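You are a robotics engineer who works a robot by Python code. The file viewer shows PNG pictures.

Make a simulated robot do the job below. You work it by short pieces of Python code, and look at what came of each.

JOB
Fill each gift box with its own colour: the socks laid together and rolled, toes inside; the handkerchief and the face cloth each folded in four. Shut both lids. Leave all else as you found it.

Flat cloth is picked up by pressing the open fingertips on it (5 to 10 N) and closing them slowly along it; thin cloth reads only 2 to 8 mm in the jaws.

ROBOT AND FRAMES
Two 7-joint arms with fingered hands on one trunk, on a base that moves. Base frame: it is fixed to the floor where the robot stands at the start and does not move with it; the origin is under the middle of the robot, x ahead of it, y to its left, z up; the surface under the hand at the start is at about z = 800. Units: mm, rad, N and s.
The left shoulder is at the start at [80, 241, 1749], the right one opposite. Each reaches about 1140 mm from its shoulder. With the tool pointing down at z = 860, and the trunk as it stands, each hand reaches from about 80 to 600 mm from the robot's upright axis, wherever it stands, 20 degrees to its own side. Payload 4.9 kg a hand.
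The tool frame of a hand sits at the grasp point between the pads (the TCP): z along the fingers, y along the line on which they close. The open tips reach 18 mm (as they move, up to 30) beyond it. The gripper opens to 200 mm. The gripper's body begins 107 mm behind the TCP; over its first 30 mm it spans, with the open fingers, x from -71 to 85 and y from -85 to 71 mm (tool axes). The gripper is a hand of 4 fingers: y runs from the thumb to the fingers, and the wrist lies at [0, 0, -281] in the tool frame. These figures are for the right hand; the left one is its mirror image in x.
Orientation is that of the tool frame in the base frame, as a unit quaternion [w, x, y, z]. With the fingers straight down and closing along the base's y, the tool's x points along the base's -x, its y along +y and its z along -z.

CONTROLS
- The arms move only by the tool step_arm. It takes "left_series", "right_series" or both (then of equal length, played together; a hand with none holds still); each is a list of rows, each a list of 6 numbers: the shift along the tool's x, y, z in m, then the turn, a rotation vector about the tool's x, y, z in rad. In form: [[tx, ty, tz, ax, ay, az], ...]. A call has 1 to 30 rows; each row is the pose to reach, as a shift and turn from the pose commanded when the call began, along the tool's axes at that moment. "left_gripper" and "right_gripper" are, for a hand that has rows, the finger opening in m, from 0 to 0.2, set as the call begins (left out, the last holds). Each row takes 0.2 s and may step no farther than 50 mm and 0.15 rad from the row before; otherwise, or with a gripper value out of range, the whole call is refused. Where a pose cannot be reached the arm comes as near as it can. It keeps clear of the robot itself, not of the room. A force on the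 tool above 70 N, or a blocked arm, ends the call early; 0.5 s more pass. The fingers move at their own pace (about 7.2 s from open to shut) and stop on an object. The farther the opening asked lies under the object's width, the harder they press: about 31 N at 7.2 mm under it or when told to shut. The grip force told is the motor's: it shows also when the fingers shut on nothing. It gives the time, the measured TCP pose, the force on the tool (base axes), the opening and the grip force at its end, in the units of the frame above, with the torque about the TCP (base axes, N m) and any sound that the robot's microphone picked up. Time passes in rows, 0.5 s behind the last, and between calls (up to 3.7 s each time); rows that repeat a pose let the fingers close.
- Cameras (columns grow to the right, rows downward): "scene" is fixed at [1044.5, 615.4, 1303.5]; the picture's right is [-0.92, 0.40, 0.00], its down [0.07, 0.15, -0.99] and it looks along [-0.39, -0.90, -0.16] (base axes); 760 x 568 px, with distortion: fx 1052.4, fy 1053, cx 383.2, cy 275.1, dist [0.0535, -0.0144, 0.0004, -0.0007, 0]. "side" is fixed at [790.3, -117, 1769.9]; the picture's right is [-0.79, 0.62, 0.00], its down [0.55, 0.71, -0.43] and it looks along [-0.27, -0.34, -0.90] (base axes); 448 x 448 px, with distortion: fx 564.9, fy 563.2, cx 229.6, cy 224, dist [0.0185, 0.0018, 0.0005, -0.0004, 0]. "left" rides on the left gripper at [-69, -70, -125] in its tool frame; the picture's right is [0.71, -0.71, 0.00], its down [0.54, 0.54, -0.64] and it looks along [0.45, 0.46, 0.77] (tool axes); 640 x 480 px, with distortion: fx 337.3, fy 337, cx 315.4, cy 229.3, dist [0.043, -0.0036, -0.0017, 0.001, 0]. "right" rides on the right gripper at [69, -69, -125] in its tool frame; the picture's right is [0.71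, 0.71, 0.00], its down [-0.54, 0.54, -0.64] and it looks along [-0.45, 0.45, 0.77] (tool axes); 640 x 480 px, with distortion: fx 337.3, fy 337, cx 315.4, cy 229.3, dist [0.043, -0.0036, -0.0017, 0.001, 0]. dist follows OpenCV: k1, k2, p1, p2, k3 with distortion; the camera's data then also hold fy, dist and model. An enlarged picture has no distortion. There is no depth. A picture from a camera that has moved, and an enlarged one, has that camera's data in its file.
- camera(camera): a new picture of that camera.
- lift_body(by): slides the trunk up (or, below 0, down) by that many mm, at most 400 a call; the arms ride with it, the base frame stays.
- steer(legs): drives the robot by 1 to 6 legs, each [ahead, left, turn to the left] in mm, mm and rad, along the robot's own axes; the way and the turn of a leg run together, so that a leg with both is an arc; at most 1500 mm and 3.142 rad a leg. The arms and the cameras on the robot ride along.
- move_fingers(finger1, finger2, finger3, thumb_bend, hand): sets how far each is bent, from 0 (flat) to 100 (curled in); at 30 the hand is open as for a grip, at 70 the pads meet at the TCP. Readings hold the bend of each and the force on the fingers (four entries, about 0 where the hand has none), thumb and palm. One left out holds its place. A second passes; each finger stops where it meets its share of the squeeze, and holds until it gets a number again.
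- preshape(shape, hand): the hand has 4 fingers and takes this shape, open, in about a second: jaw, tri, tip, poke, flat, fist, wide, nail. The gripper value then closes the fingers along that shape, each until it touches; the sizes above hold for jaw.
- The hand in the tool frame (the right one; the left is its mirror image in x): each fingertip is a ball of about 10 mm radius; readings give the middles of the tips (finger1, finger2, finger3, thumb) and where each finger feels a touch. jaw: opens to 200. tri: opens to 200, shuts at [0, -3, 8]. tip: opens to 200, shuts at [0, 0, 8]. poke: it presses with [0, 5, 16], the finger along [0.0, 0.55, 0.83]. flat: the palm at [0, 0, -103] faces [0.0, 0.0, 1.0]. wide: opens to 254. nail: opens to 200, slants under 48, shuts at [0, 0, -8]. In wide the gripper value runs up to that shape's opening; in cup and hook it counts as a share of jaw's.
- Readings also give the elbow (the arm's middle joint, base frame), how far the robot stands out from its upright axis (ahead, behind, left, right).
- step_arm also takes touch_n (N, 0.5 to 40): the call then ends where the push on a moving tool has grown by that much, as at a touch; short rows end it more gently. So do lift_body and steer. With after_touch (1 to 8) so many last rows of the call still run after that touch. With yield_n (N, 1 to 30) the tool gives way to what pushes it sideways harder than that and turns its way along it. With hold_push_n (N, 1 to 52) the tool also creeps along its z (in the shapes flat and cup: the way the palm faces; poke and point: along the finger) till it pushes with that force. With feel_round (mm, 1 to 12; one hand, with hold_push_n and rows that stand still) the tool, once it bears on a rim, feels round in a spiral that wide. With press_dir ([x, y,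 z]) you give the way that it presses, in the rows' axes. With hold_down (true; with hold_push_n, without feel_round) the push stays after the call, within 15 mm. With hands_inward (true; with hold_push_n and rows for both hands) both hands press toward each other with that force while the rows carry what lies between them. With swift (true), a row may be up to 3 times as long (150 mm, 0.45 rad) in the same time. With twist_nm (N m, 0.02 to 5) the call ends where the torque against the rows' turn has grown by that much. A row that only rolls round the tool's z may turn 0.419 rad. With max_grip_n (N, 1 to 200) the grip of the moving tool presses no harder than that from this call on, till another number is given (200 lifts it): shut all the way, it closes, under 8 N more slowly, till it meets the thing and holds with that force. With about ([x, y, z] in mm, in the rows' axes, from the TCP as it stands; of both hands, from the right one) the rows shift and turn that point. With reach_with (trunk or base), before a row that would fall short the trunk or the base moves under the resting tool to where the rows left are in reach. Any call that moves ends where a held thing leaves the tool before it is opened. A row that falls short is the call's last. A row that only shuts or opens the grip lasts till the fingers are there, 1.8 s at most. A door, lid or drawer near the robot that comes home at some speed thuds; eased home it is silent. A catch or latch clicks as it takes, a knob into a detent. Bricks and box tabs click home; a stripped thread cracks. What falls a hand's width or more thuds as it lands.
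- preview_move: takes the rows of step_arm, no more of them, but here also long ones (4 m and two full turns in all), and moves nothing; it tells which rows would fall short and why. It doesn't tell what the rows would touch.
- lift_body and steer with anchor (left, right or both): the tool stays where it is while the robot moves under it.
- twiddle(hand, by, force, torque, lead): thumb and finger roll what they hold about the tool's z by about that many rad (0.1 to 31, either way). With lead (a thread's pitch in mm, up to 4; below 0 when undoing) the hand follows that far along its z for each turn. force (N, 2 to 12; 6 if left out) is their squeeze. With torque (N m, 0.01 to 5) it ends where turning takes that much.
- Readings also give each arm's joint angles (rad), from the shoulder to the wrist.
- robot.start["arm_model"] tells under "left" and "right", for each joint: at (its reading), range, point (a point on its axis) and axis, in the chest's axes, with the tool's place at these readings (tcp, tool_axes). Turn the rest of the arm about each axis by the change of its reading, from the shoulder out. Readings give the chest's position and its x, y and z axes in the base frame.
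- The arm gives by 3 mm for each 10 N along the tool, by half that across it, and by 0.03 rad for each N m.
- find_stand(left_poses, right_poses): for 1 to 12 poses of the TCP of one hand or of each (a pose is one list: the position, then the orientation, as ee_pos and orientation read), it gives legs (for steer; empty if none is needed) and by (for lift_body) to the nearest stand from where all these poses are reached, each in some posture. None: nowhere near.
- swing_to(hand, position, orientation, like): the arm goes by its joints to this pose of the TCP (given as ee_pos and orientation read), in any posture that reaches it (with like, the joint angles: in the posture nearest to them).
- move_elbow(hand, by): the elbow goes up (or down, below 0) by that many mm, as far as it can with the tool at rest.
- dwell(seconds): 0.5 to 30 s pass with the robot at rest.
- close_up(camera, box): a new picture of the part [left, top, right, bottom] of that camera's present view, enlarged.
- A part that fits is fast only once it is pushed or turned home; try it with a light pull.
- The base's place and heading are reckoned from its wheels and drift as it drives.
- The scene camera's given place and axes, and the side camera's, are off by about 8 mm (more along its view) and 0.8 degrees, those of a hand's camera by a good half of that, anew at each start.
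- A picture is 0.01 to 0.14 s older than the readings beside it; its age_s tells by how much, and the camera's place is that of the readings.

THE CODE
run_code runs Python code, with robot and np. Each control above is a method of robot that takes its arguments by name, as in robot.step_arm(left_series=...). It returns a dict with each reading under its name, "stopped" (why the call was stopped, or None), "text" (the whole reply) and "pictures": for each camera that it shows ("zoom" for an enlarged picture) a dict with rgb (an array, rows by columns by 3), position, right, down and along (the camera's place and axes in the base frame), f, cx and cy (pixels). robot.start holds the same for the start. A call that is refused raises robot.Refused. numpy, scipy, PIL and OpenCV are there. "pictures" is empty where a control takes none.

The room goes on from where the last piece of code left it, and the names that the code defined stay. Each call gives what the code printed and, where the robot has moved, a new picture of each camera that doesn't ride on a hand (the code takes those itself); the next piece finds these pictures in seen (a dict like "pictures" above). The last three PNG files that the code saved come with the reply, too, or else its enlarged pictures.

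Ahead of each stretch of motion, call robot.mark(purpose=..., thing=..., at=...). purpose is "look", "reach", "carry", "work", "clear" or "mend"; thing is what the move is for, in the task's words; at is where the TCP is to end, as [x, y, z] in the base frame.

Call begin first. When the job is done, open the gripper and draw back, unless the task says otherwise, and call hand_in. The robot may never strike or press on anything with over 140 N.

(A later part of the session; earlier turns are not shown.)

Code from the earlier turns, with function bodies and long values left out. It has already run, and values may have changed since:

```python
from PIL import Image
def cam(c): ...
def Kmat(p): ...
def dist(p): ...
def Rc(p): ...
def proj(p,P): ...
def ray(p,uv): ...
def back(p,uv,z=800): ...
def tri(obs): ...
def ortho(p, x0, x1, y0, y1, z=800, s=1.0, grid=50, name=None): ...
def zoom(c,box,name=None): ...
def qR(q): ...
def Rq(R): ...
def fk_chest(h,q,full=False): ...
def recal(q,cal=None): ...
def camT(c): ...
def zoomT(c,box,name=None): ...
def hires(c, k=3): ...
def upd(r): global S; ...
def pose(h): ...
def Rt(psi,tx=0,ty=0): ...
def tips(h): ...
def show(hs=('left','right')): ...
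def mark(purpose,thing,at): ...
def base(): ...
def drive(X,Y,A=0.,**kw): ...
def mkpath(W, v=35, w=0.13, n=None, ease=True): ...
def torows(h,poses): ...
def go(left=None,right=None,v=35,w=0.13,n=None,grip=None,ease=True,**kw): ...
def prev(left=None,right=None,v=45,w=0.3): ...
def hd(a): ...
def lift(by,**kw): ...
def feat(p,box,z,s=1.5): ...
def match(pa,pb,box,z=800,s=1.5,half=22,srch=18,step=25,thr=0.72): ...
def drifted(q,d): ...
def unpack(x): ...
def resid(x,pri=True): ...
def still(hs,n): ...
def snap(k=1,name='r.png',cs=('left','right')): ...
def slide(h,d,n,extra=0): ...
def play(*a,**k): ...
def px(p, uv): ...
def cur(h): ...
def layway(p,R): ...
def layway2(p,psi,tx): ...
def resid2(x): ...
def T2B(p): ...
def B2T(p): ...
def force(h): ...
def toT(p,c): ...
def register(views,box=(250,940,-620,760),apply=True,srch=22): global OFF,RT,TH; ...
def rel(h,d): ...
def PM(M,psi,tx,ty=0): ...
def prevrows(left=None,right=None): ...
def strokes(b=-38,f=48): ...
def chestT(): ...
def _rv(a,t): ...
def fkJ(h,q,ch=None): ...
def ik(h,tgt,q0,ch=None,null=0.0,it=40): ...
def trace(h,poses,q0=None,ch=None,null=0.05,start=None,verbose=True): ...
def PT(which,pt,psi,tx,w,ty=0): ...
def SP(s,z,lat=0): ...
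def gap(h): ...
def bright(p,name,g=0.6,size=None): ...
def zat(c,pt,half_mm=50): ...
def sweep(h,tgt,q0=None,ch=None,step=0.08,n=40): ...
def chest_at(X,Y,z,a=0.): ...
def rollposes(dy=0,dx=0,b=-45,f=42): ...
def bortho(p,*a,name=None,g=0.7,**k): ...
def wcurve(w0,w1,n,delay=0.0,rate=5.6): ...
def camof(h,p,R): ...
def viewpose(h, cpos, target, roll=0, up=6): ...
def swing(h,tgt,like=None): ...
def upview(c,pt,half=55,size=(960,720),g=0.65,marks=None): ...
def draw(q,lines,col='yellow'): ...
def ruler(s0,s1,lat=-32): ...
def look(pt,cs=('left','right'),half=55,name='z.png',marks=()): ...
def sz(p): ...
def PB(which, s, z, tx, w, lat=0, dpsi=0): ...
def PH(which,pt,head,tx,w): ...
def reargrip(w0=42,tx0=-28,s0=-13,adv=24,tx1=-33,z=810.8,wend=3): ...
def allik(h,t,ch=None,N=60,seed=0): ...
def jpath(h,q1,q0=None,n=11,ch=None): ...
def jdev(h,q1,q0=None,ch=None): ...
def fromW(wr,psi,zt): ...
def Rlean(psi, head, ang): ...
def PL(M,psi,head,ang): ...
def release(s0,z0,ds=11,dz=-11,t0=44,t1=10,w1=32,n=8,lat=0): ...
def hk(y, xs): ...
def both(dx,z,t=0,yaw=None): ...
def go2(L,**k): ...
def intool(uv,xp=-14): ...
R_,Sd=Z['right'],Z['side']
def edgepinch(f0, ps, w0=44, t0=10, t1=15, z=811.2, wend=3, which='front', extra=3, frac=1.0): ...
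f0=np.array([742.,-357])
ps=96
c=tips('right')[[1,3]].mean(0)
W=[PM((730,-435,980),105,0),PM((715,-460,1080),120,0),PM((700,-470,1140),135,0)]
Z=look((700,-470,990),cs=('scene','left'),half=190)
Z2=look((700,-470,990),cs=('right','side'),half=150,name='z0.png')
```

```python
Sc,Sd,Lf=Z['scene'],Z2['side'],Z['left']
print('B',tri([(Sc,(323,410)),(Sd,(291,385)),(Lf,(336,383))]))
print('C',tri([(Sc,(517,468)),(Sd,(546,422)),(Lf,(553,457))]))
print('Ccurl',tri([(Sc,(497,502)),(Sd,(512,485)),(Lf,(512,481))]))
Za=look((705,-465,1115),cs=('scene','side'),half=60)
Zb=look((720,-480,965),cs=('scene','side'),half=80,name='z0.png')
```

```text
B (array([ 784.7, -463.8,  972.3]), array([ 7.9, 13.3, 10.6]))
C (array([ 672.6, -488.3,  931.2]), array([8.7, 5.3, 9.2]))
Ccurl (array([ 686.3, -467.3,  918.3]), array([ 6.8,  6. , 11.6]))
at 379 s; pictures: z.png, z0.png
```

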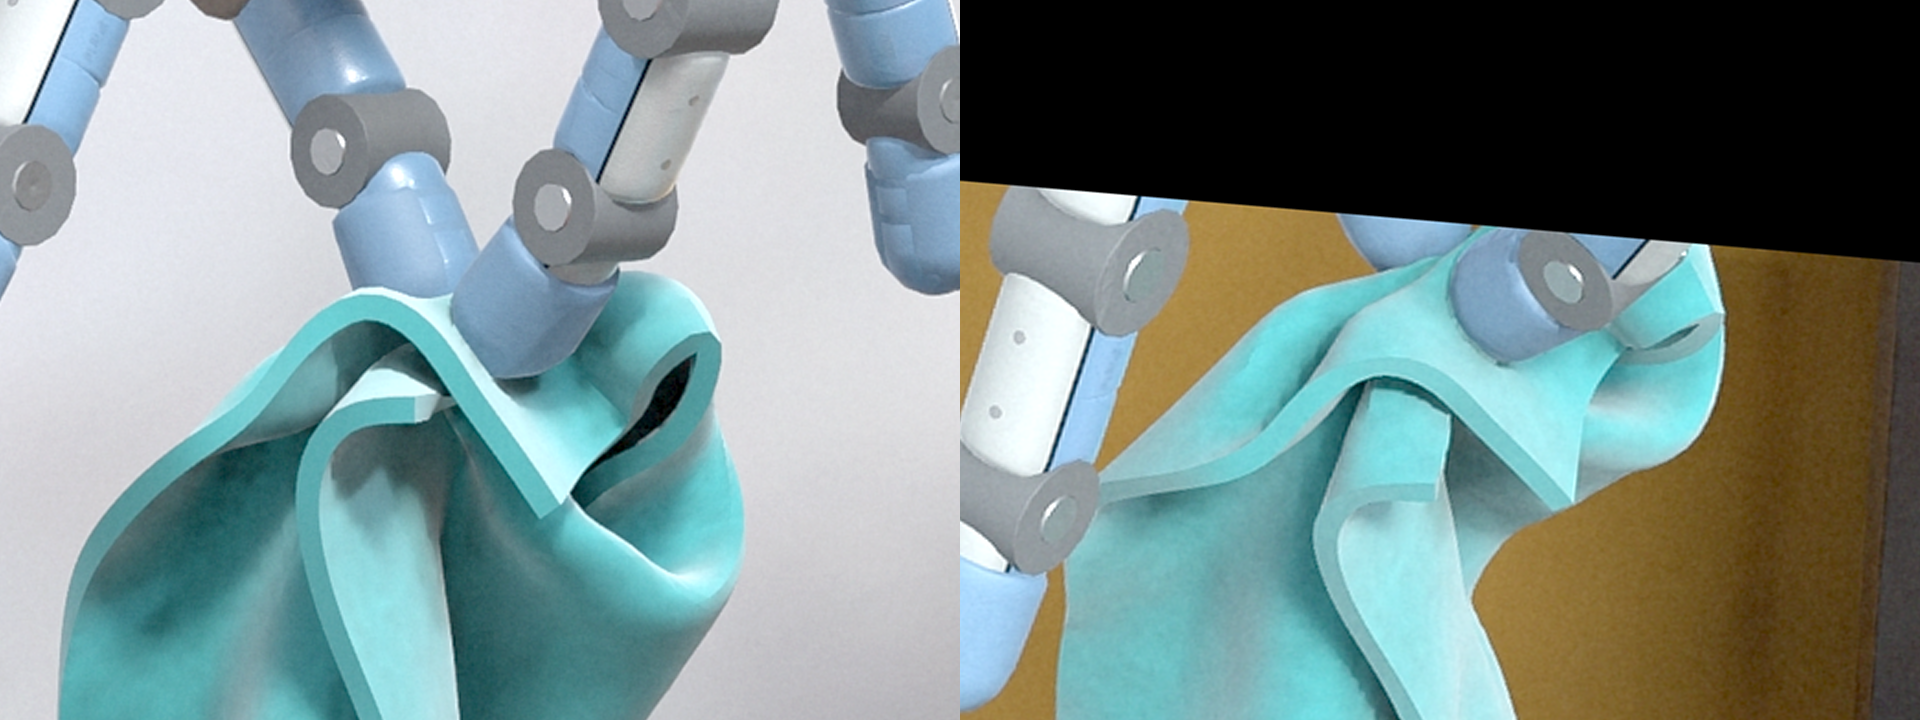

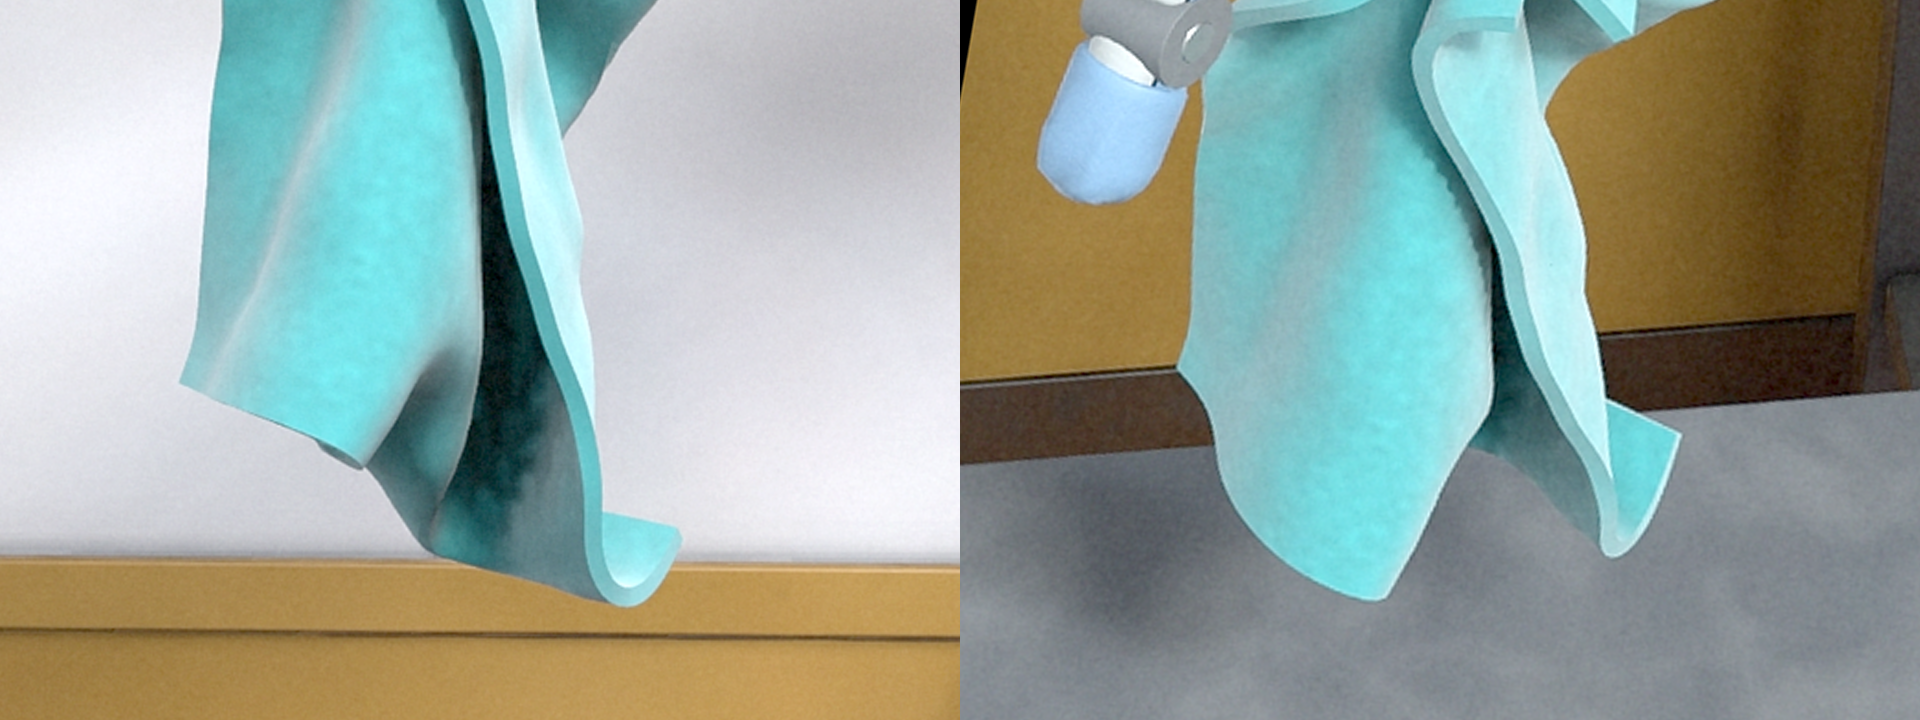

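```python
W=[PM((690,-455,1045),170,0),PM((640,-452,1000),180,0),PM((540,-450,915),180,5),PM((455,-450,850),180,8),PM((425,-450,826),180,5)]
r=prev(None,W)
mark('mend','teal face cloth: lay it down to free the second corner',W[-1][0])
r=go(None,W,v=26,w=0.13)
show(['right']);print(gap('right'))
Z=look((520,-450,820),cs=('scene','side'),half=130)
Z2=look((520,-450,820),cs=('left','right'),half=130,name='z0.png')
```

```text
every row is in reach
right fingertips at the last pose, as now bent (base frame): [[163.0, -684.0, 828.0], [200.0, -571.0, 824.0], [260.0, -465.0, 829.0], [219.0, -583.0, 828.0]]
t 383.6 stopped None
right [ 423.4 -449.6  833.5] psi 179.8 z [ 0.09 -0.   -1.  ] F [2.2 0.7 0.4] w 2.9 gf 14.0 ff [0.0, 0.0, 0.0, 0.1, 0.1, 0.1]
   tips [[114.5, 0.2, 6.0], [-5.2, 10.6, 8.3], [-123.9, -0.2, 4.3], [-0.2, -9.6, 7.2]] q [0.984, 1.073, -2.192, 2.018, 0.74, -1.295, -1.808] el [ 263. -819. 1247.]
20.8
at 384 s; pictures: scene, side, z.png, z0.png
```

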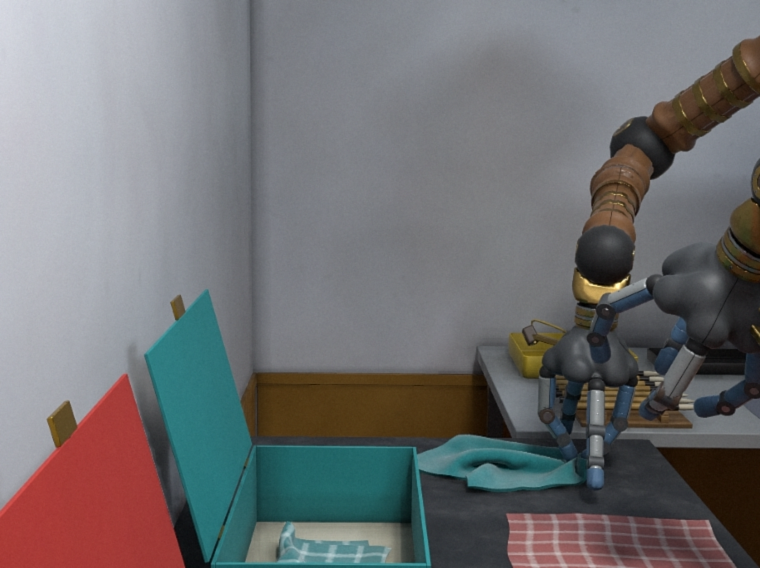

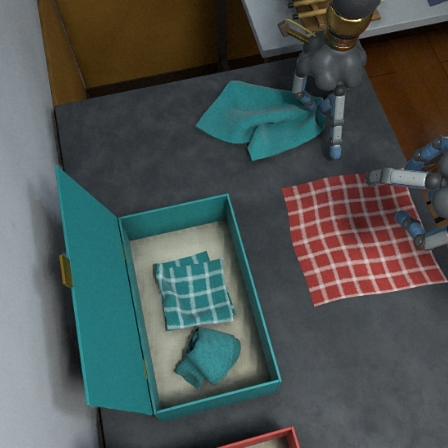

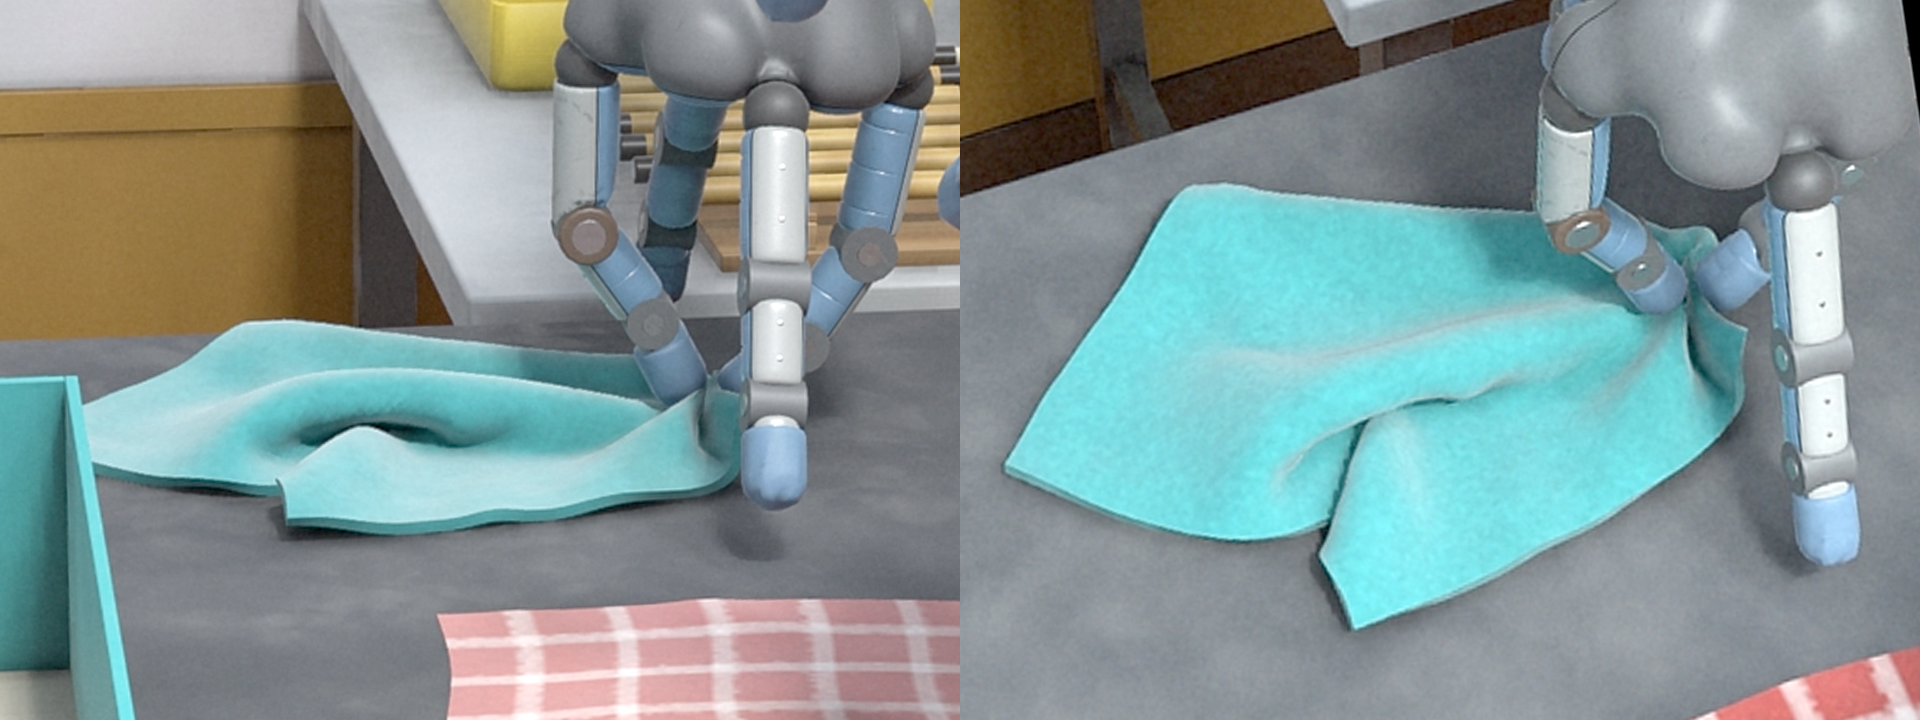

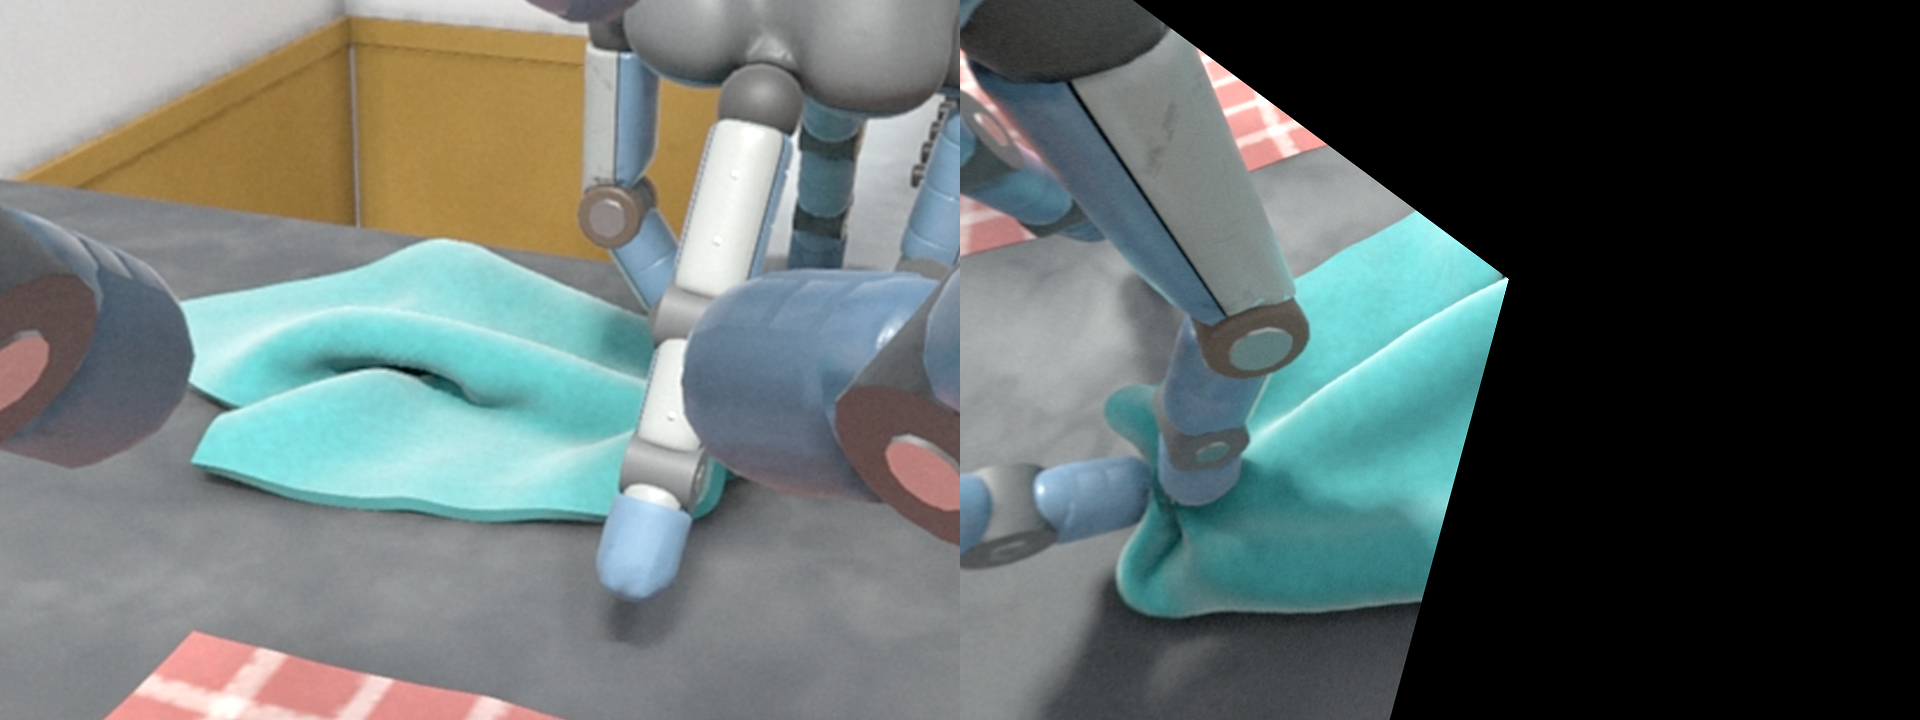

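```python
def unpinch(h,ps,w1=44,t=0,fixed='rear',z=None):
    tp=tips(h);f=tp[3] if fixed=='rear' else tp[1];f=np.array([f[0],f[1],f[2] if z is None else z])
    n=int(np.ceil((w1-3)/5.6));ws=[min(w1,5+5.6*i) for i in range(n)]+[w1]*2
    return [PT(fixed,f,ps,t,w_) for w_ in ws]
r=go(None,[PM((424,-450,815.5),180,0)],v=6,n=3)
print(force('right'),tips('right')[[1,3]].round(1))
r=play({'right':unpinch('right',180,z=815.5)},grip={'right':46})
print(force('right'),tips('right')[[1,3]].round(1))
vp=viewpose('right',np.array([330,-860,1060.]),(540,-430,850))
WRr=[PM((395,-470,880),175,0),PL((400,-600,970),140,-110,15),vp]
WL=[PL((420,-140,1015),-110,110,30),PL((530,-260,970),-140,130,15),PM((603,-440,880),-170,0)]
r=prev(WL,WRr)
if 'every row' in r['text']:
    mark('reach','teal face cloth: its far corner',WL[-1][0])
    r=go(WL,WRr,v=35,w=0.14,grip={'left':44,'right':110})
show(['left','right'])
hs=hires('side',3);P=snap(3)
a=bortho(P['left'],330,700,-620,-300,z=803,s=2.5,grid=25);b=bortho(P['right'],330,700,-620,-300,z=803,s=2.5,grid=25)
Image.fromarray(np.hstack([a,b])).save('o.png')
```

```text
[ 1.68990053 -1.11545335  4.3       ] [[ 412.7 -444.1  816.2]
 [ 432.9 -449.2  817.3]]
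[ 2.41638709 -0.03276351 -0.1       ] [[ 366.9 -448.7  814.9]
 [ 433.1 -449.   815.9]]
every row is in reach
left fingertips at the last pose, as now bent (base frame): [[389.0, -591.0, 881.0], [348.0, -634.0, 881.0], [361.0, -707.0, 881.0], [421.0, -652.0, 881.0]]
right fingertips at the last pose, as now bent (base frame): [[-66.0, -800.0, 963.0], [75.0, -785.0, 1013.0], [199.0, -845.0, 1071.0], [75.0, -847.0, 988.0]]
t 390.9 stopped None
left [ 602.4 -439.8  888.9] psi -170.1 z [-0.01  0.   -1.  ] F [-0.6  2.  -1.6] w 45.4 gf 0.0 ff [0.0, 0.0, 0.0, 0.0, 0.0, 0.0]
   tips [[-146.2, 0.4, -12.9], [0.2, 32.1, 8.1], [145.5, 0.7, -13.4], [0.4, -30.7, 7.7]] q [-0.056, 1.321, -1.96, 1.136, 1.496, -1.119, -1.719] el [ 444.  -99. 1356.]
right [ 394.  -724.4 1007.6] psi 103.9 z [ 0.24  0.48 -0.85] F [ 0.6 -0.6 -0.7] w 109.1 gf 0.1 ff [0.0, 0.1, 0.1, 0.0, 0.0, 0.1]
   tips [[146.2, -0.3, -12.8], [-0.1, 64.3, 7.9], [-144.3, -0.3, -12.4], [0.3, -63.8, 7.8]] q [1.838, 1.401, -2.037, 2.084, 1.663, -0.888, -1.78] el [ -54. -955. 1388.]
at 391 s; pictures: scene, side, r.png, o.png
```

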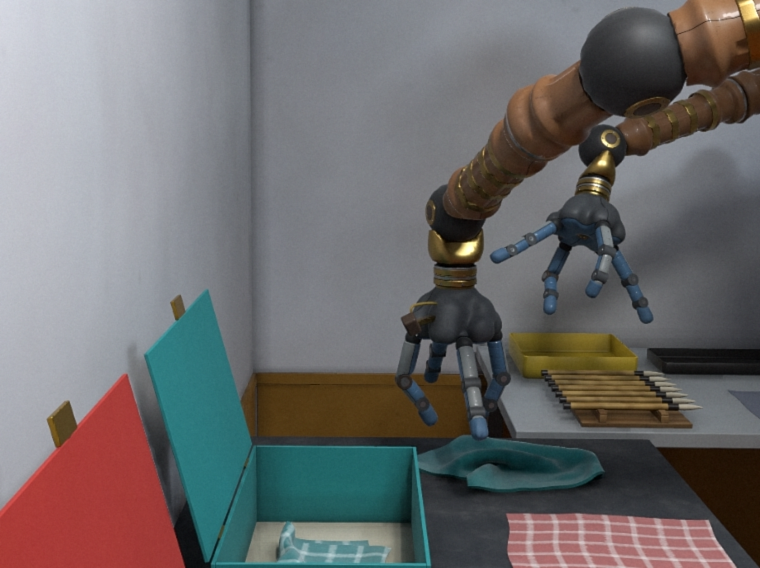

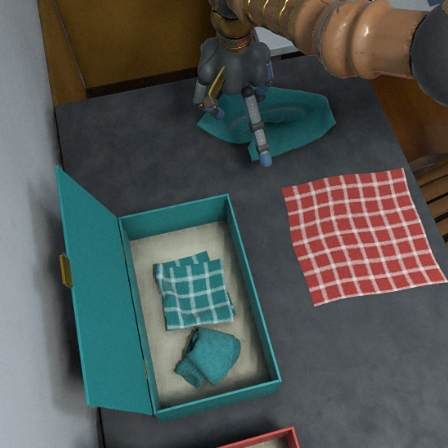

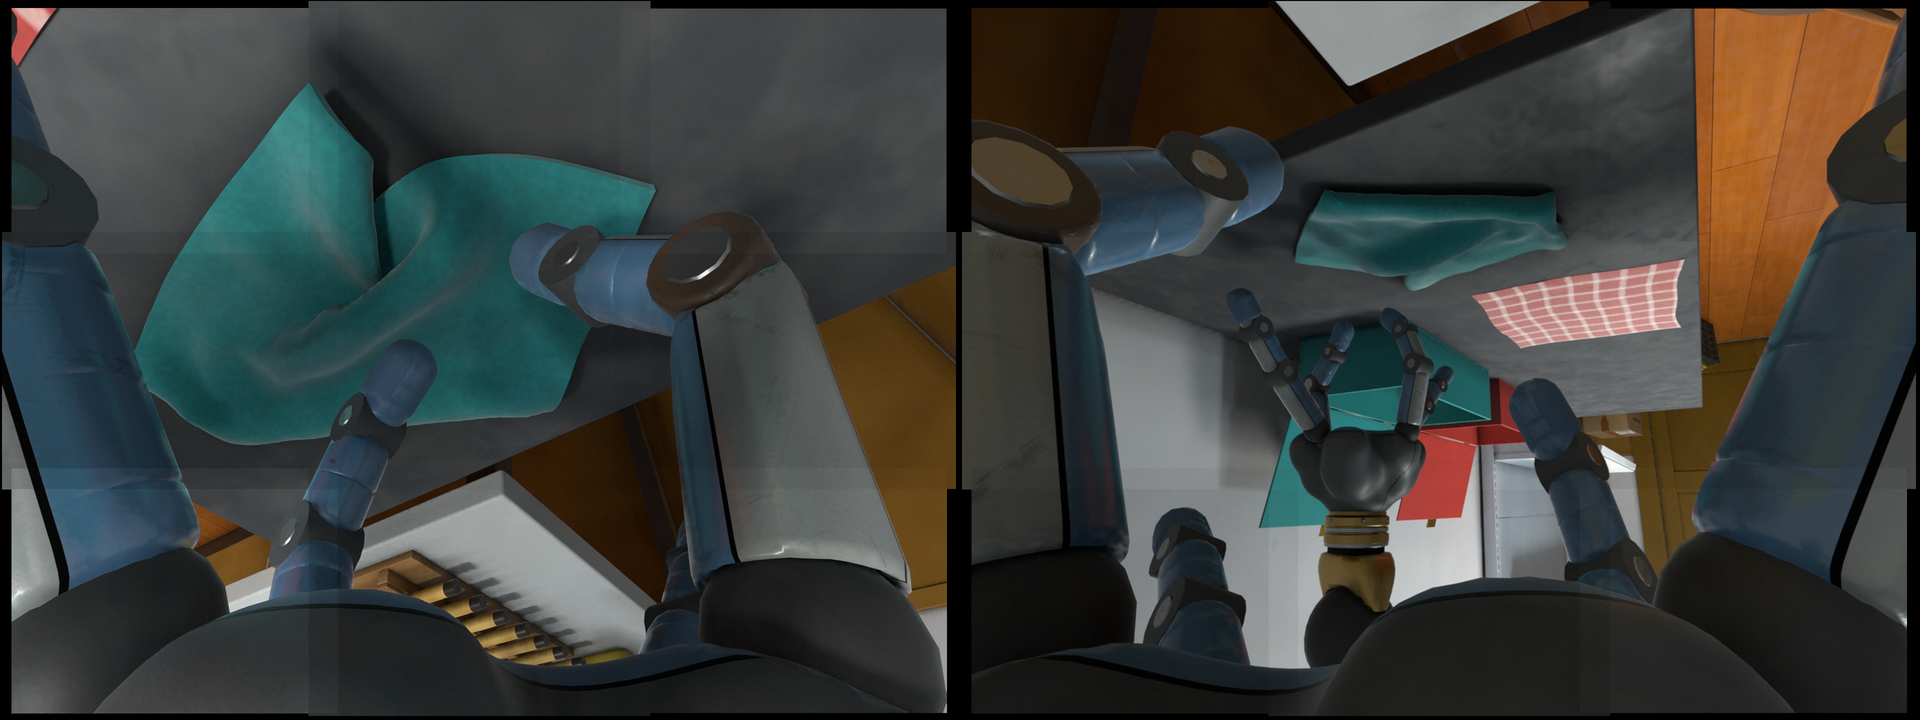

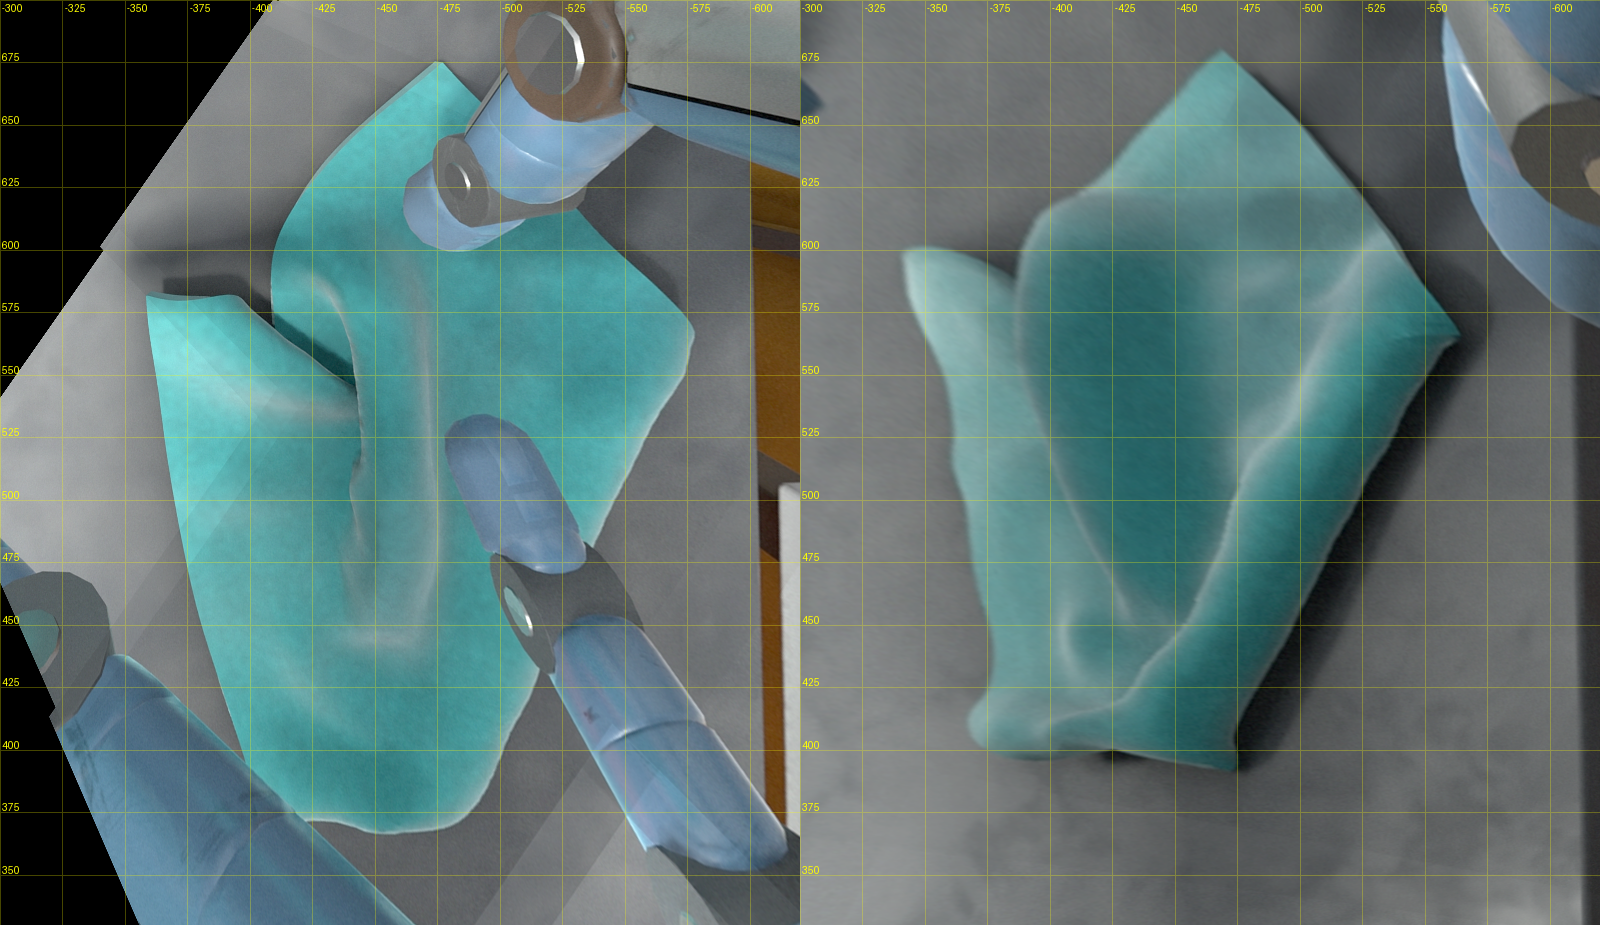

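```python
f0=np.array([665.,-473.5]);ps=-183
W=[PT('rear',(*f0,835),ps,0,44),PT('rear',(*f0,811.2),ps,0,44)]
ep=edgepinch(f0,ps,t0=0,t1=0,which='rear')
r=prev(W+ep[-1:],None)
mark('reach','teal face cloth: pinch the far corner',W[-1][0])
r=go(W,v=20,grip={'left':44},max_grip_n=14)
print(force('left'),tips('left')[[1,3]].round(1))
r=play({'left':ep},grip={'left':0},hold_push_n=7)
print(force('left'),gap('left'))
c=tips('left')[[1,3]].mean(0)
W=[PM(c+[0,0,25],ps,0),PM((600,-470,930),-165,0),PM((620,-470,1060),-110,0),PM((660,-480,1140),-50,0)]
r=prev(W,None)
mark('work','teal face cloth: lift it open',W[-1][0])
r=go(W,v=26)
show(['left']);print(gap('left'))
Z=look((660,-480,970),cs=('scene','right'),half=190)
Z2=look((660,-480,970),cs=('left','side'),half=170,name='z0.png')
```

```text
every row is in reach
left fingertips at the last pose, as now bent (base frame): [[439.0, -543.0, 833.0], [345.0, -659.0, 812.0], [308.0, -804.0, 833.0], [401.0, -687.0, 812.0]]
[-0.63489725 -1.04254759  2.        ] [[ 600.5 -470.9  812.6]
 [ 663.2 -474.4  812.8]]
[-0.2634631  0.1028941  6.4      ] 13.8
every row is in reach
left fingertips at the last pose, as now bent (base frame): [[281.0, -738.0, 1153.0], [414.0, -703.0, 1141.0], [543.0, -662.0, 1154.0], [410.0, -690.0, 1140.0]]
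t 400.1 stopped None
left [ 658.9 -479.3 1148.1] psi -49.9 z [ 0.  0. -1.] F [ 0.8  1.  -1.1] w 0.0 gf 2.9 ff [0.0, 0.0, 0.1, 0.1, 0.1, 0.0]
   tips [[-131.0, 0.1, -1.6], [-0.4, 5.5, 6.8], [131.0, 0.5, -2.3], [0.4, -10.7, 8.1]] q [-0.075, 1.581, -1.716, 1.122, 1.641, -1.44, 0.314] el [ 461. -111. 1481.]
16.3
at 400 s; pictures: scene, side, z.png, z0.png
```

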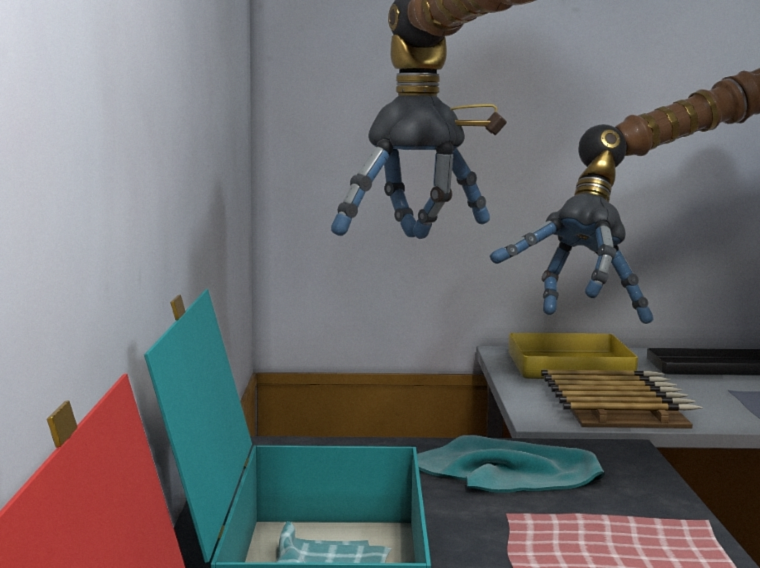

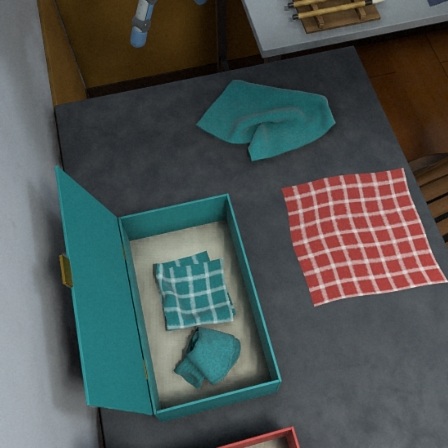

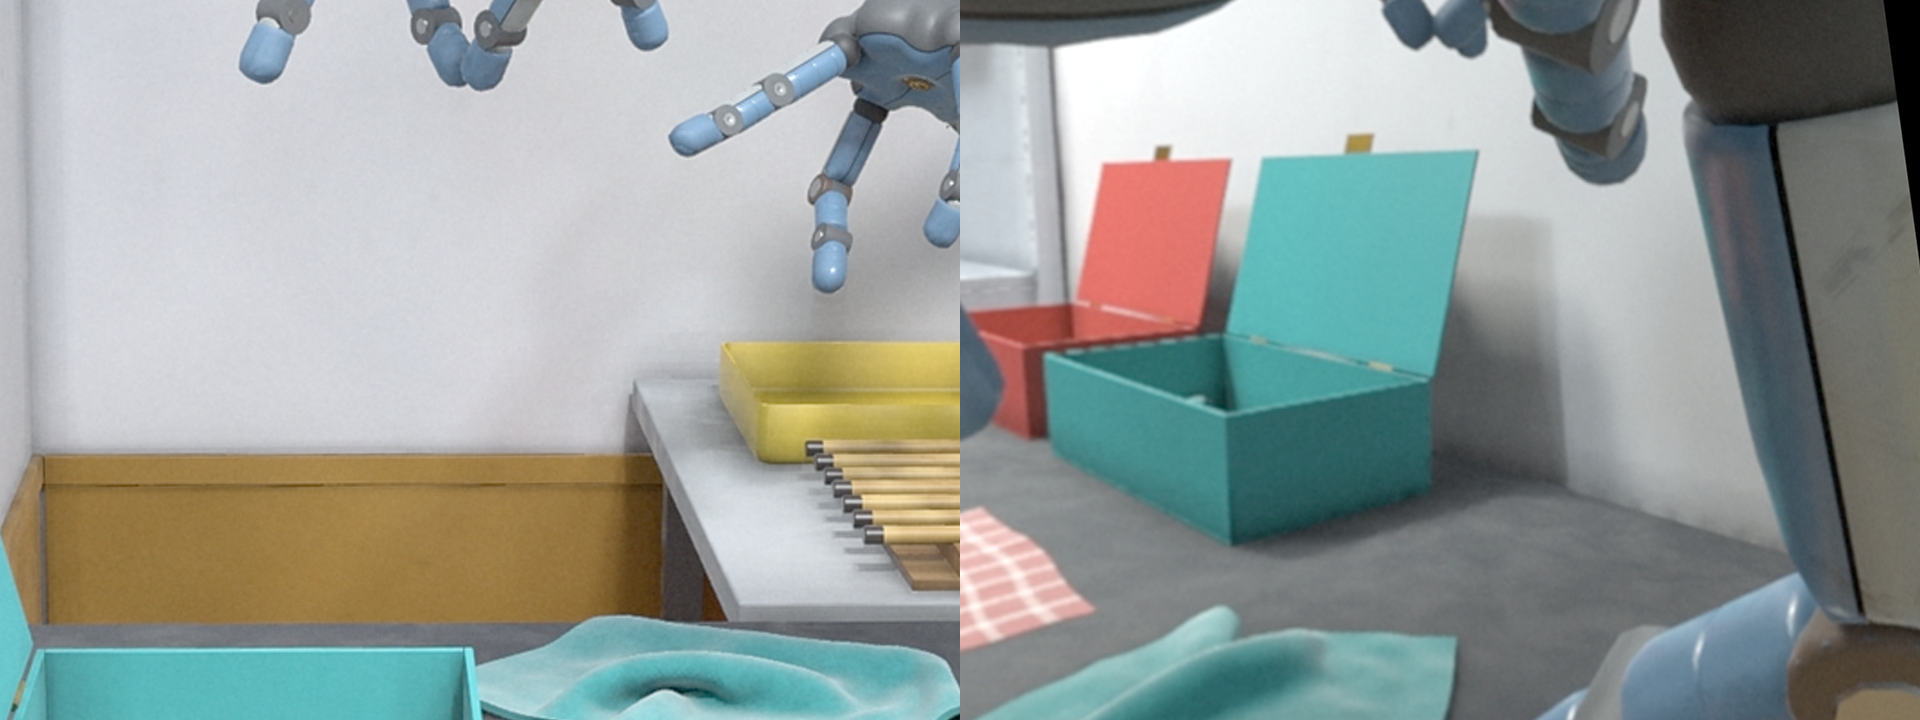

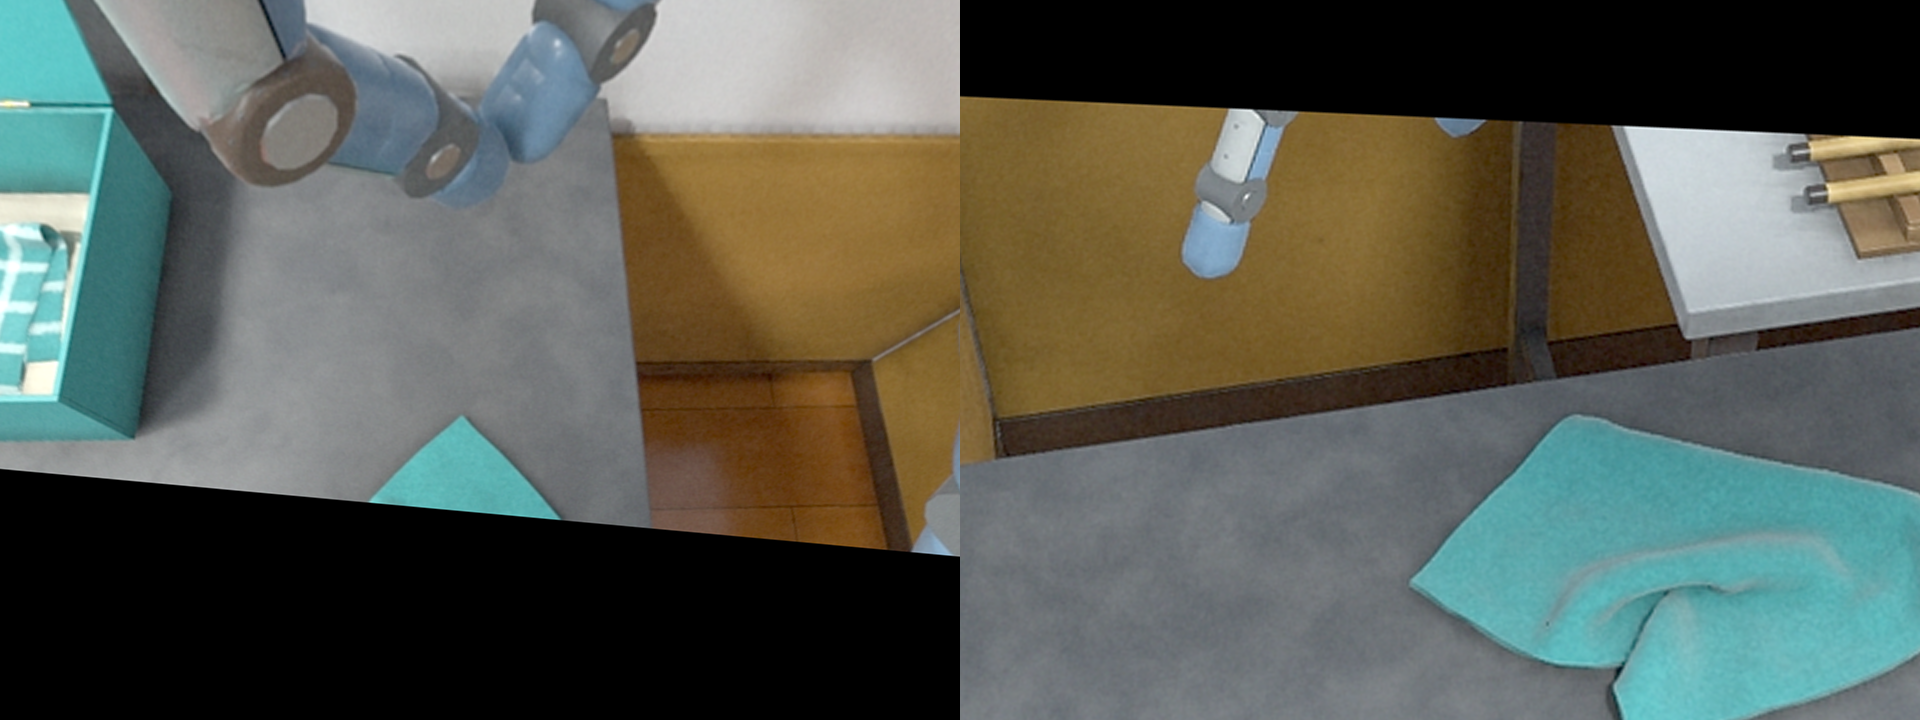

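```python
def press(h,want=7,lo=5):
    # after a descent by position: sink by what is missing
    f=force(h)[2]
    if f<lo:
        p,R=cur(h);r=play({h:[(p-[0,0,(want-f)*0.36+0.3],R)]*2})
    return force(h)[2]
ps=-3;f0=np.array([665.,-473.5])
W=[PT('front',(660,-476,950),-15,0,46),PT('front',(*f0,835),ps,2,46),PT('front',(*f0,809.6),ps,2,46)]
mark('mend','teal face cloth: pinch the far corner again',W[-1][0])
r=go(W,v=32,grip={'left':46})
print(force('left'),press('left'),tips('left')[[1,3]].round(1))
Z=look((640,-470,815),cs=('left','right'),half=70,name='z0.png')
z0=cur('left')[0][2]-8-1.1
ep=edgepinch(f0,ps,w0=46,t0=2,t1=2,z=z0,which='front')
r=play({'left':ep},grip={'left':0},hold_push_n=8)
print(force('left'),gap('left'))
if gap('left')>17.5:
    c=tips('left')[[1,3]].mean(0);r=go([PM(c+[0,0,20],ps,0),PM(c+[-25,0,70],ps,0)],v=22)
show(['left']);print(gap('left'))
Z=look(pose('left')[0]-[0,0,25],cs=('scene','right'),half=90)
```

```text
[1.25964059 0.11534979 8.5       ] 8.499999999999998 [[ 662.7 -473.7  813.1]
 [ 598.8 -470.1  813.5]]
[2.22698064 0.64850383 6.7       ] 20.7
t 409.1 stopped None
left [ 586.6 -470.3  889.7] psi -2.6 z [-0.  0. -1.] F [-0.4 -0.5 -1.3] w 2.9 gf 14.0 ff [0.1, 0.1, 0.0, 0.0, 0.0, 0.0]
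   tips [[-115.5, 0.1, 5.9], [-0.3, 10.7, 6.4], [115.8, 0.1, 6.3], [-1.0, -8.6, 8.1]] q [-0.096, 1.279, -1.887, 1.119, 1.429, -1.168, 1.237] el [ 437. -118. 1341.]
19.4
at 409 s; pictures: scene, side, z0.png, z.png
```

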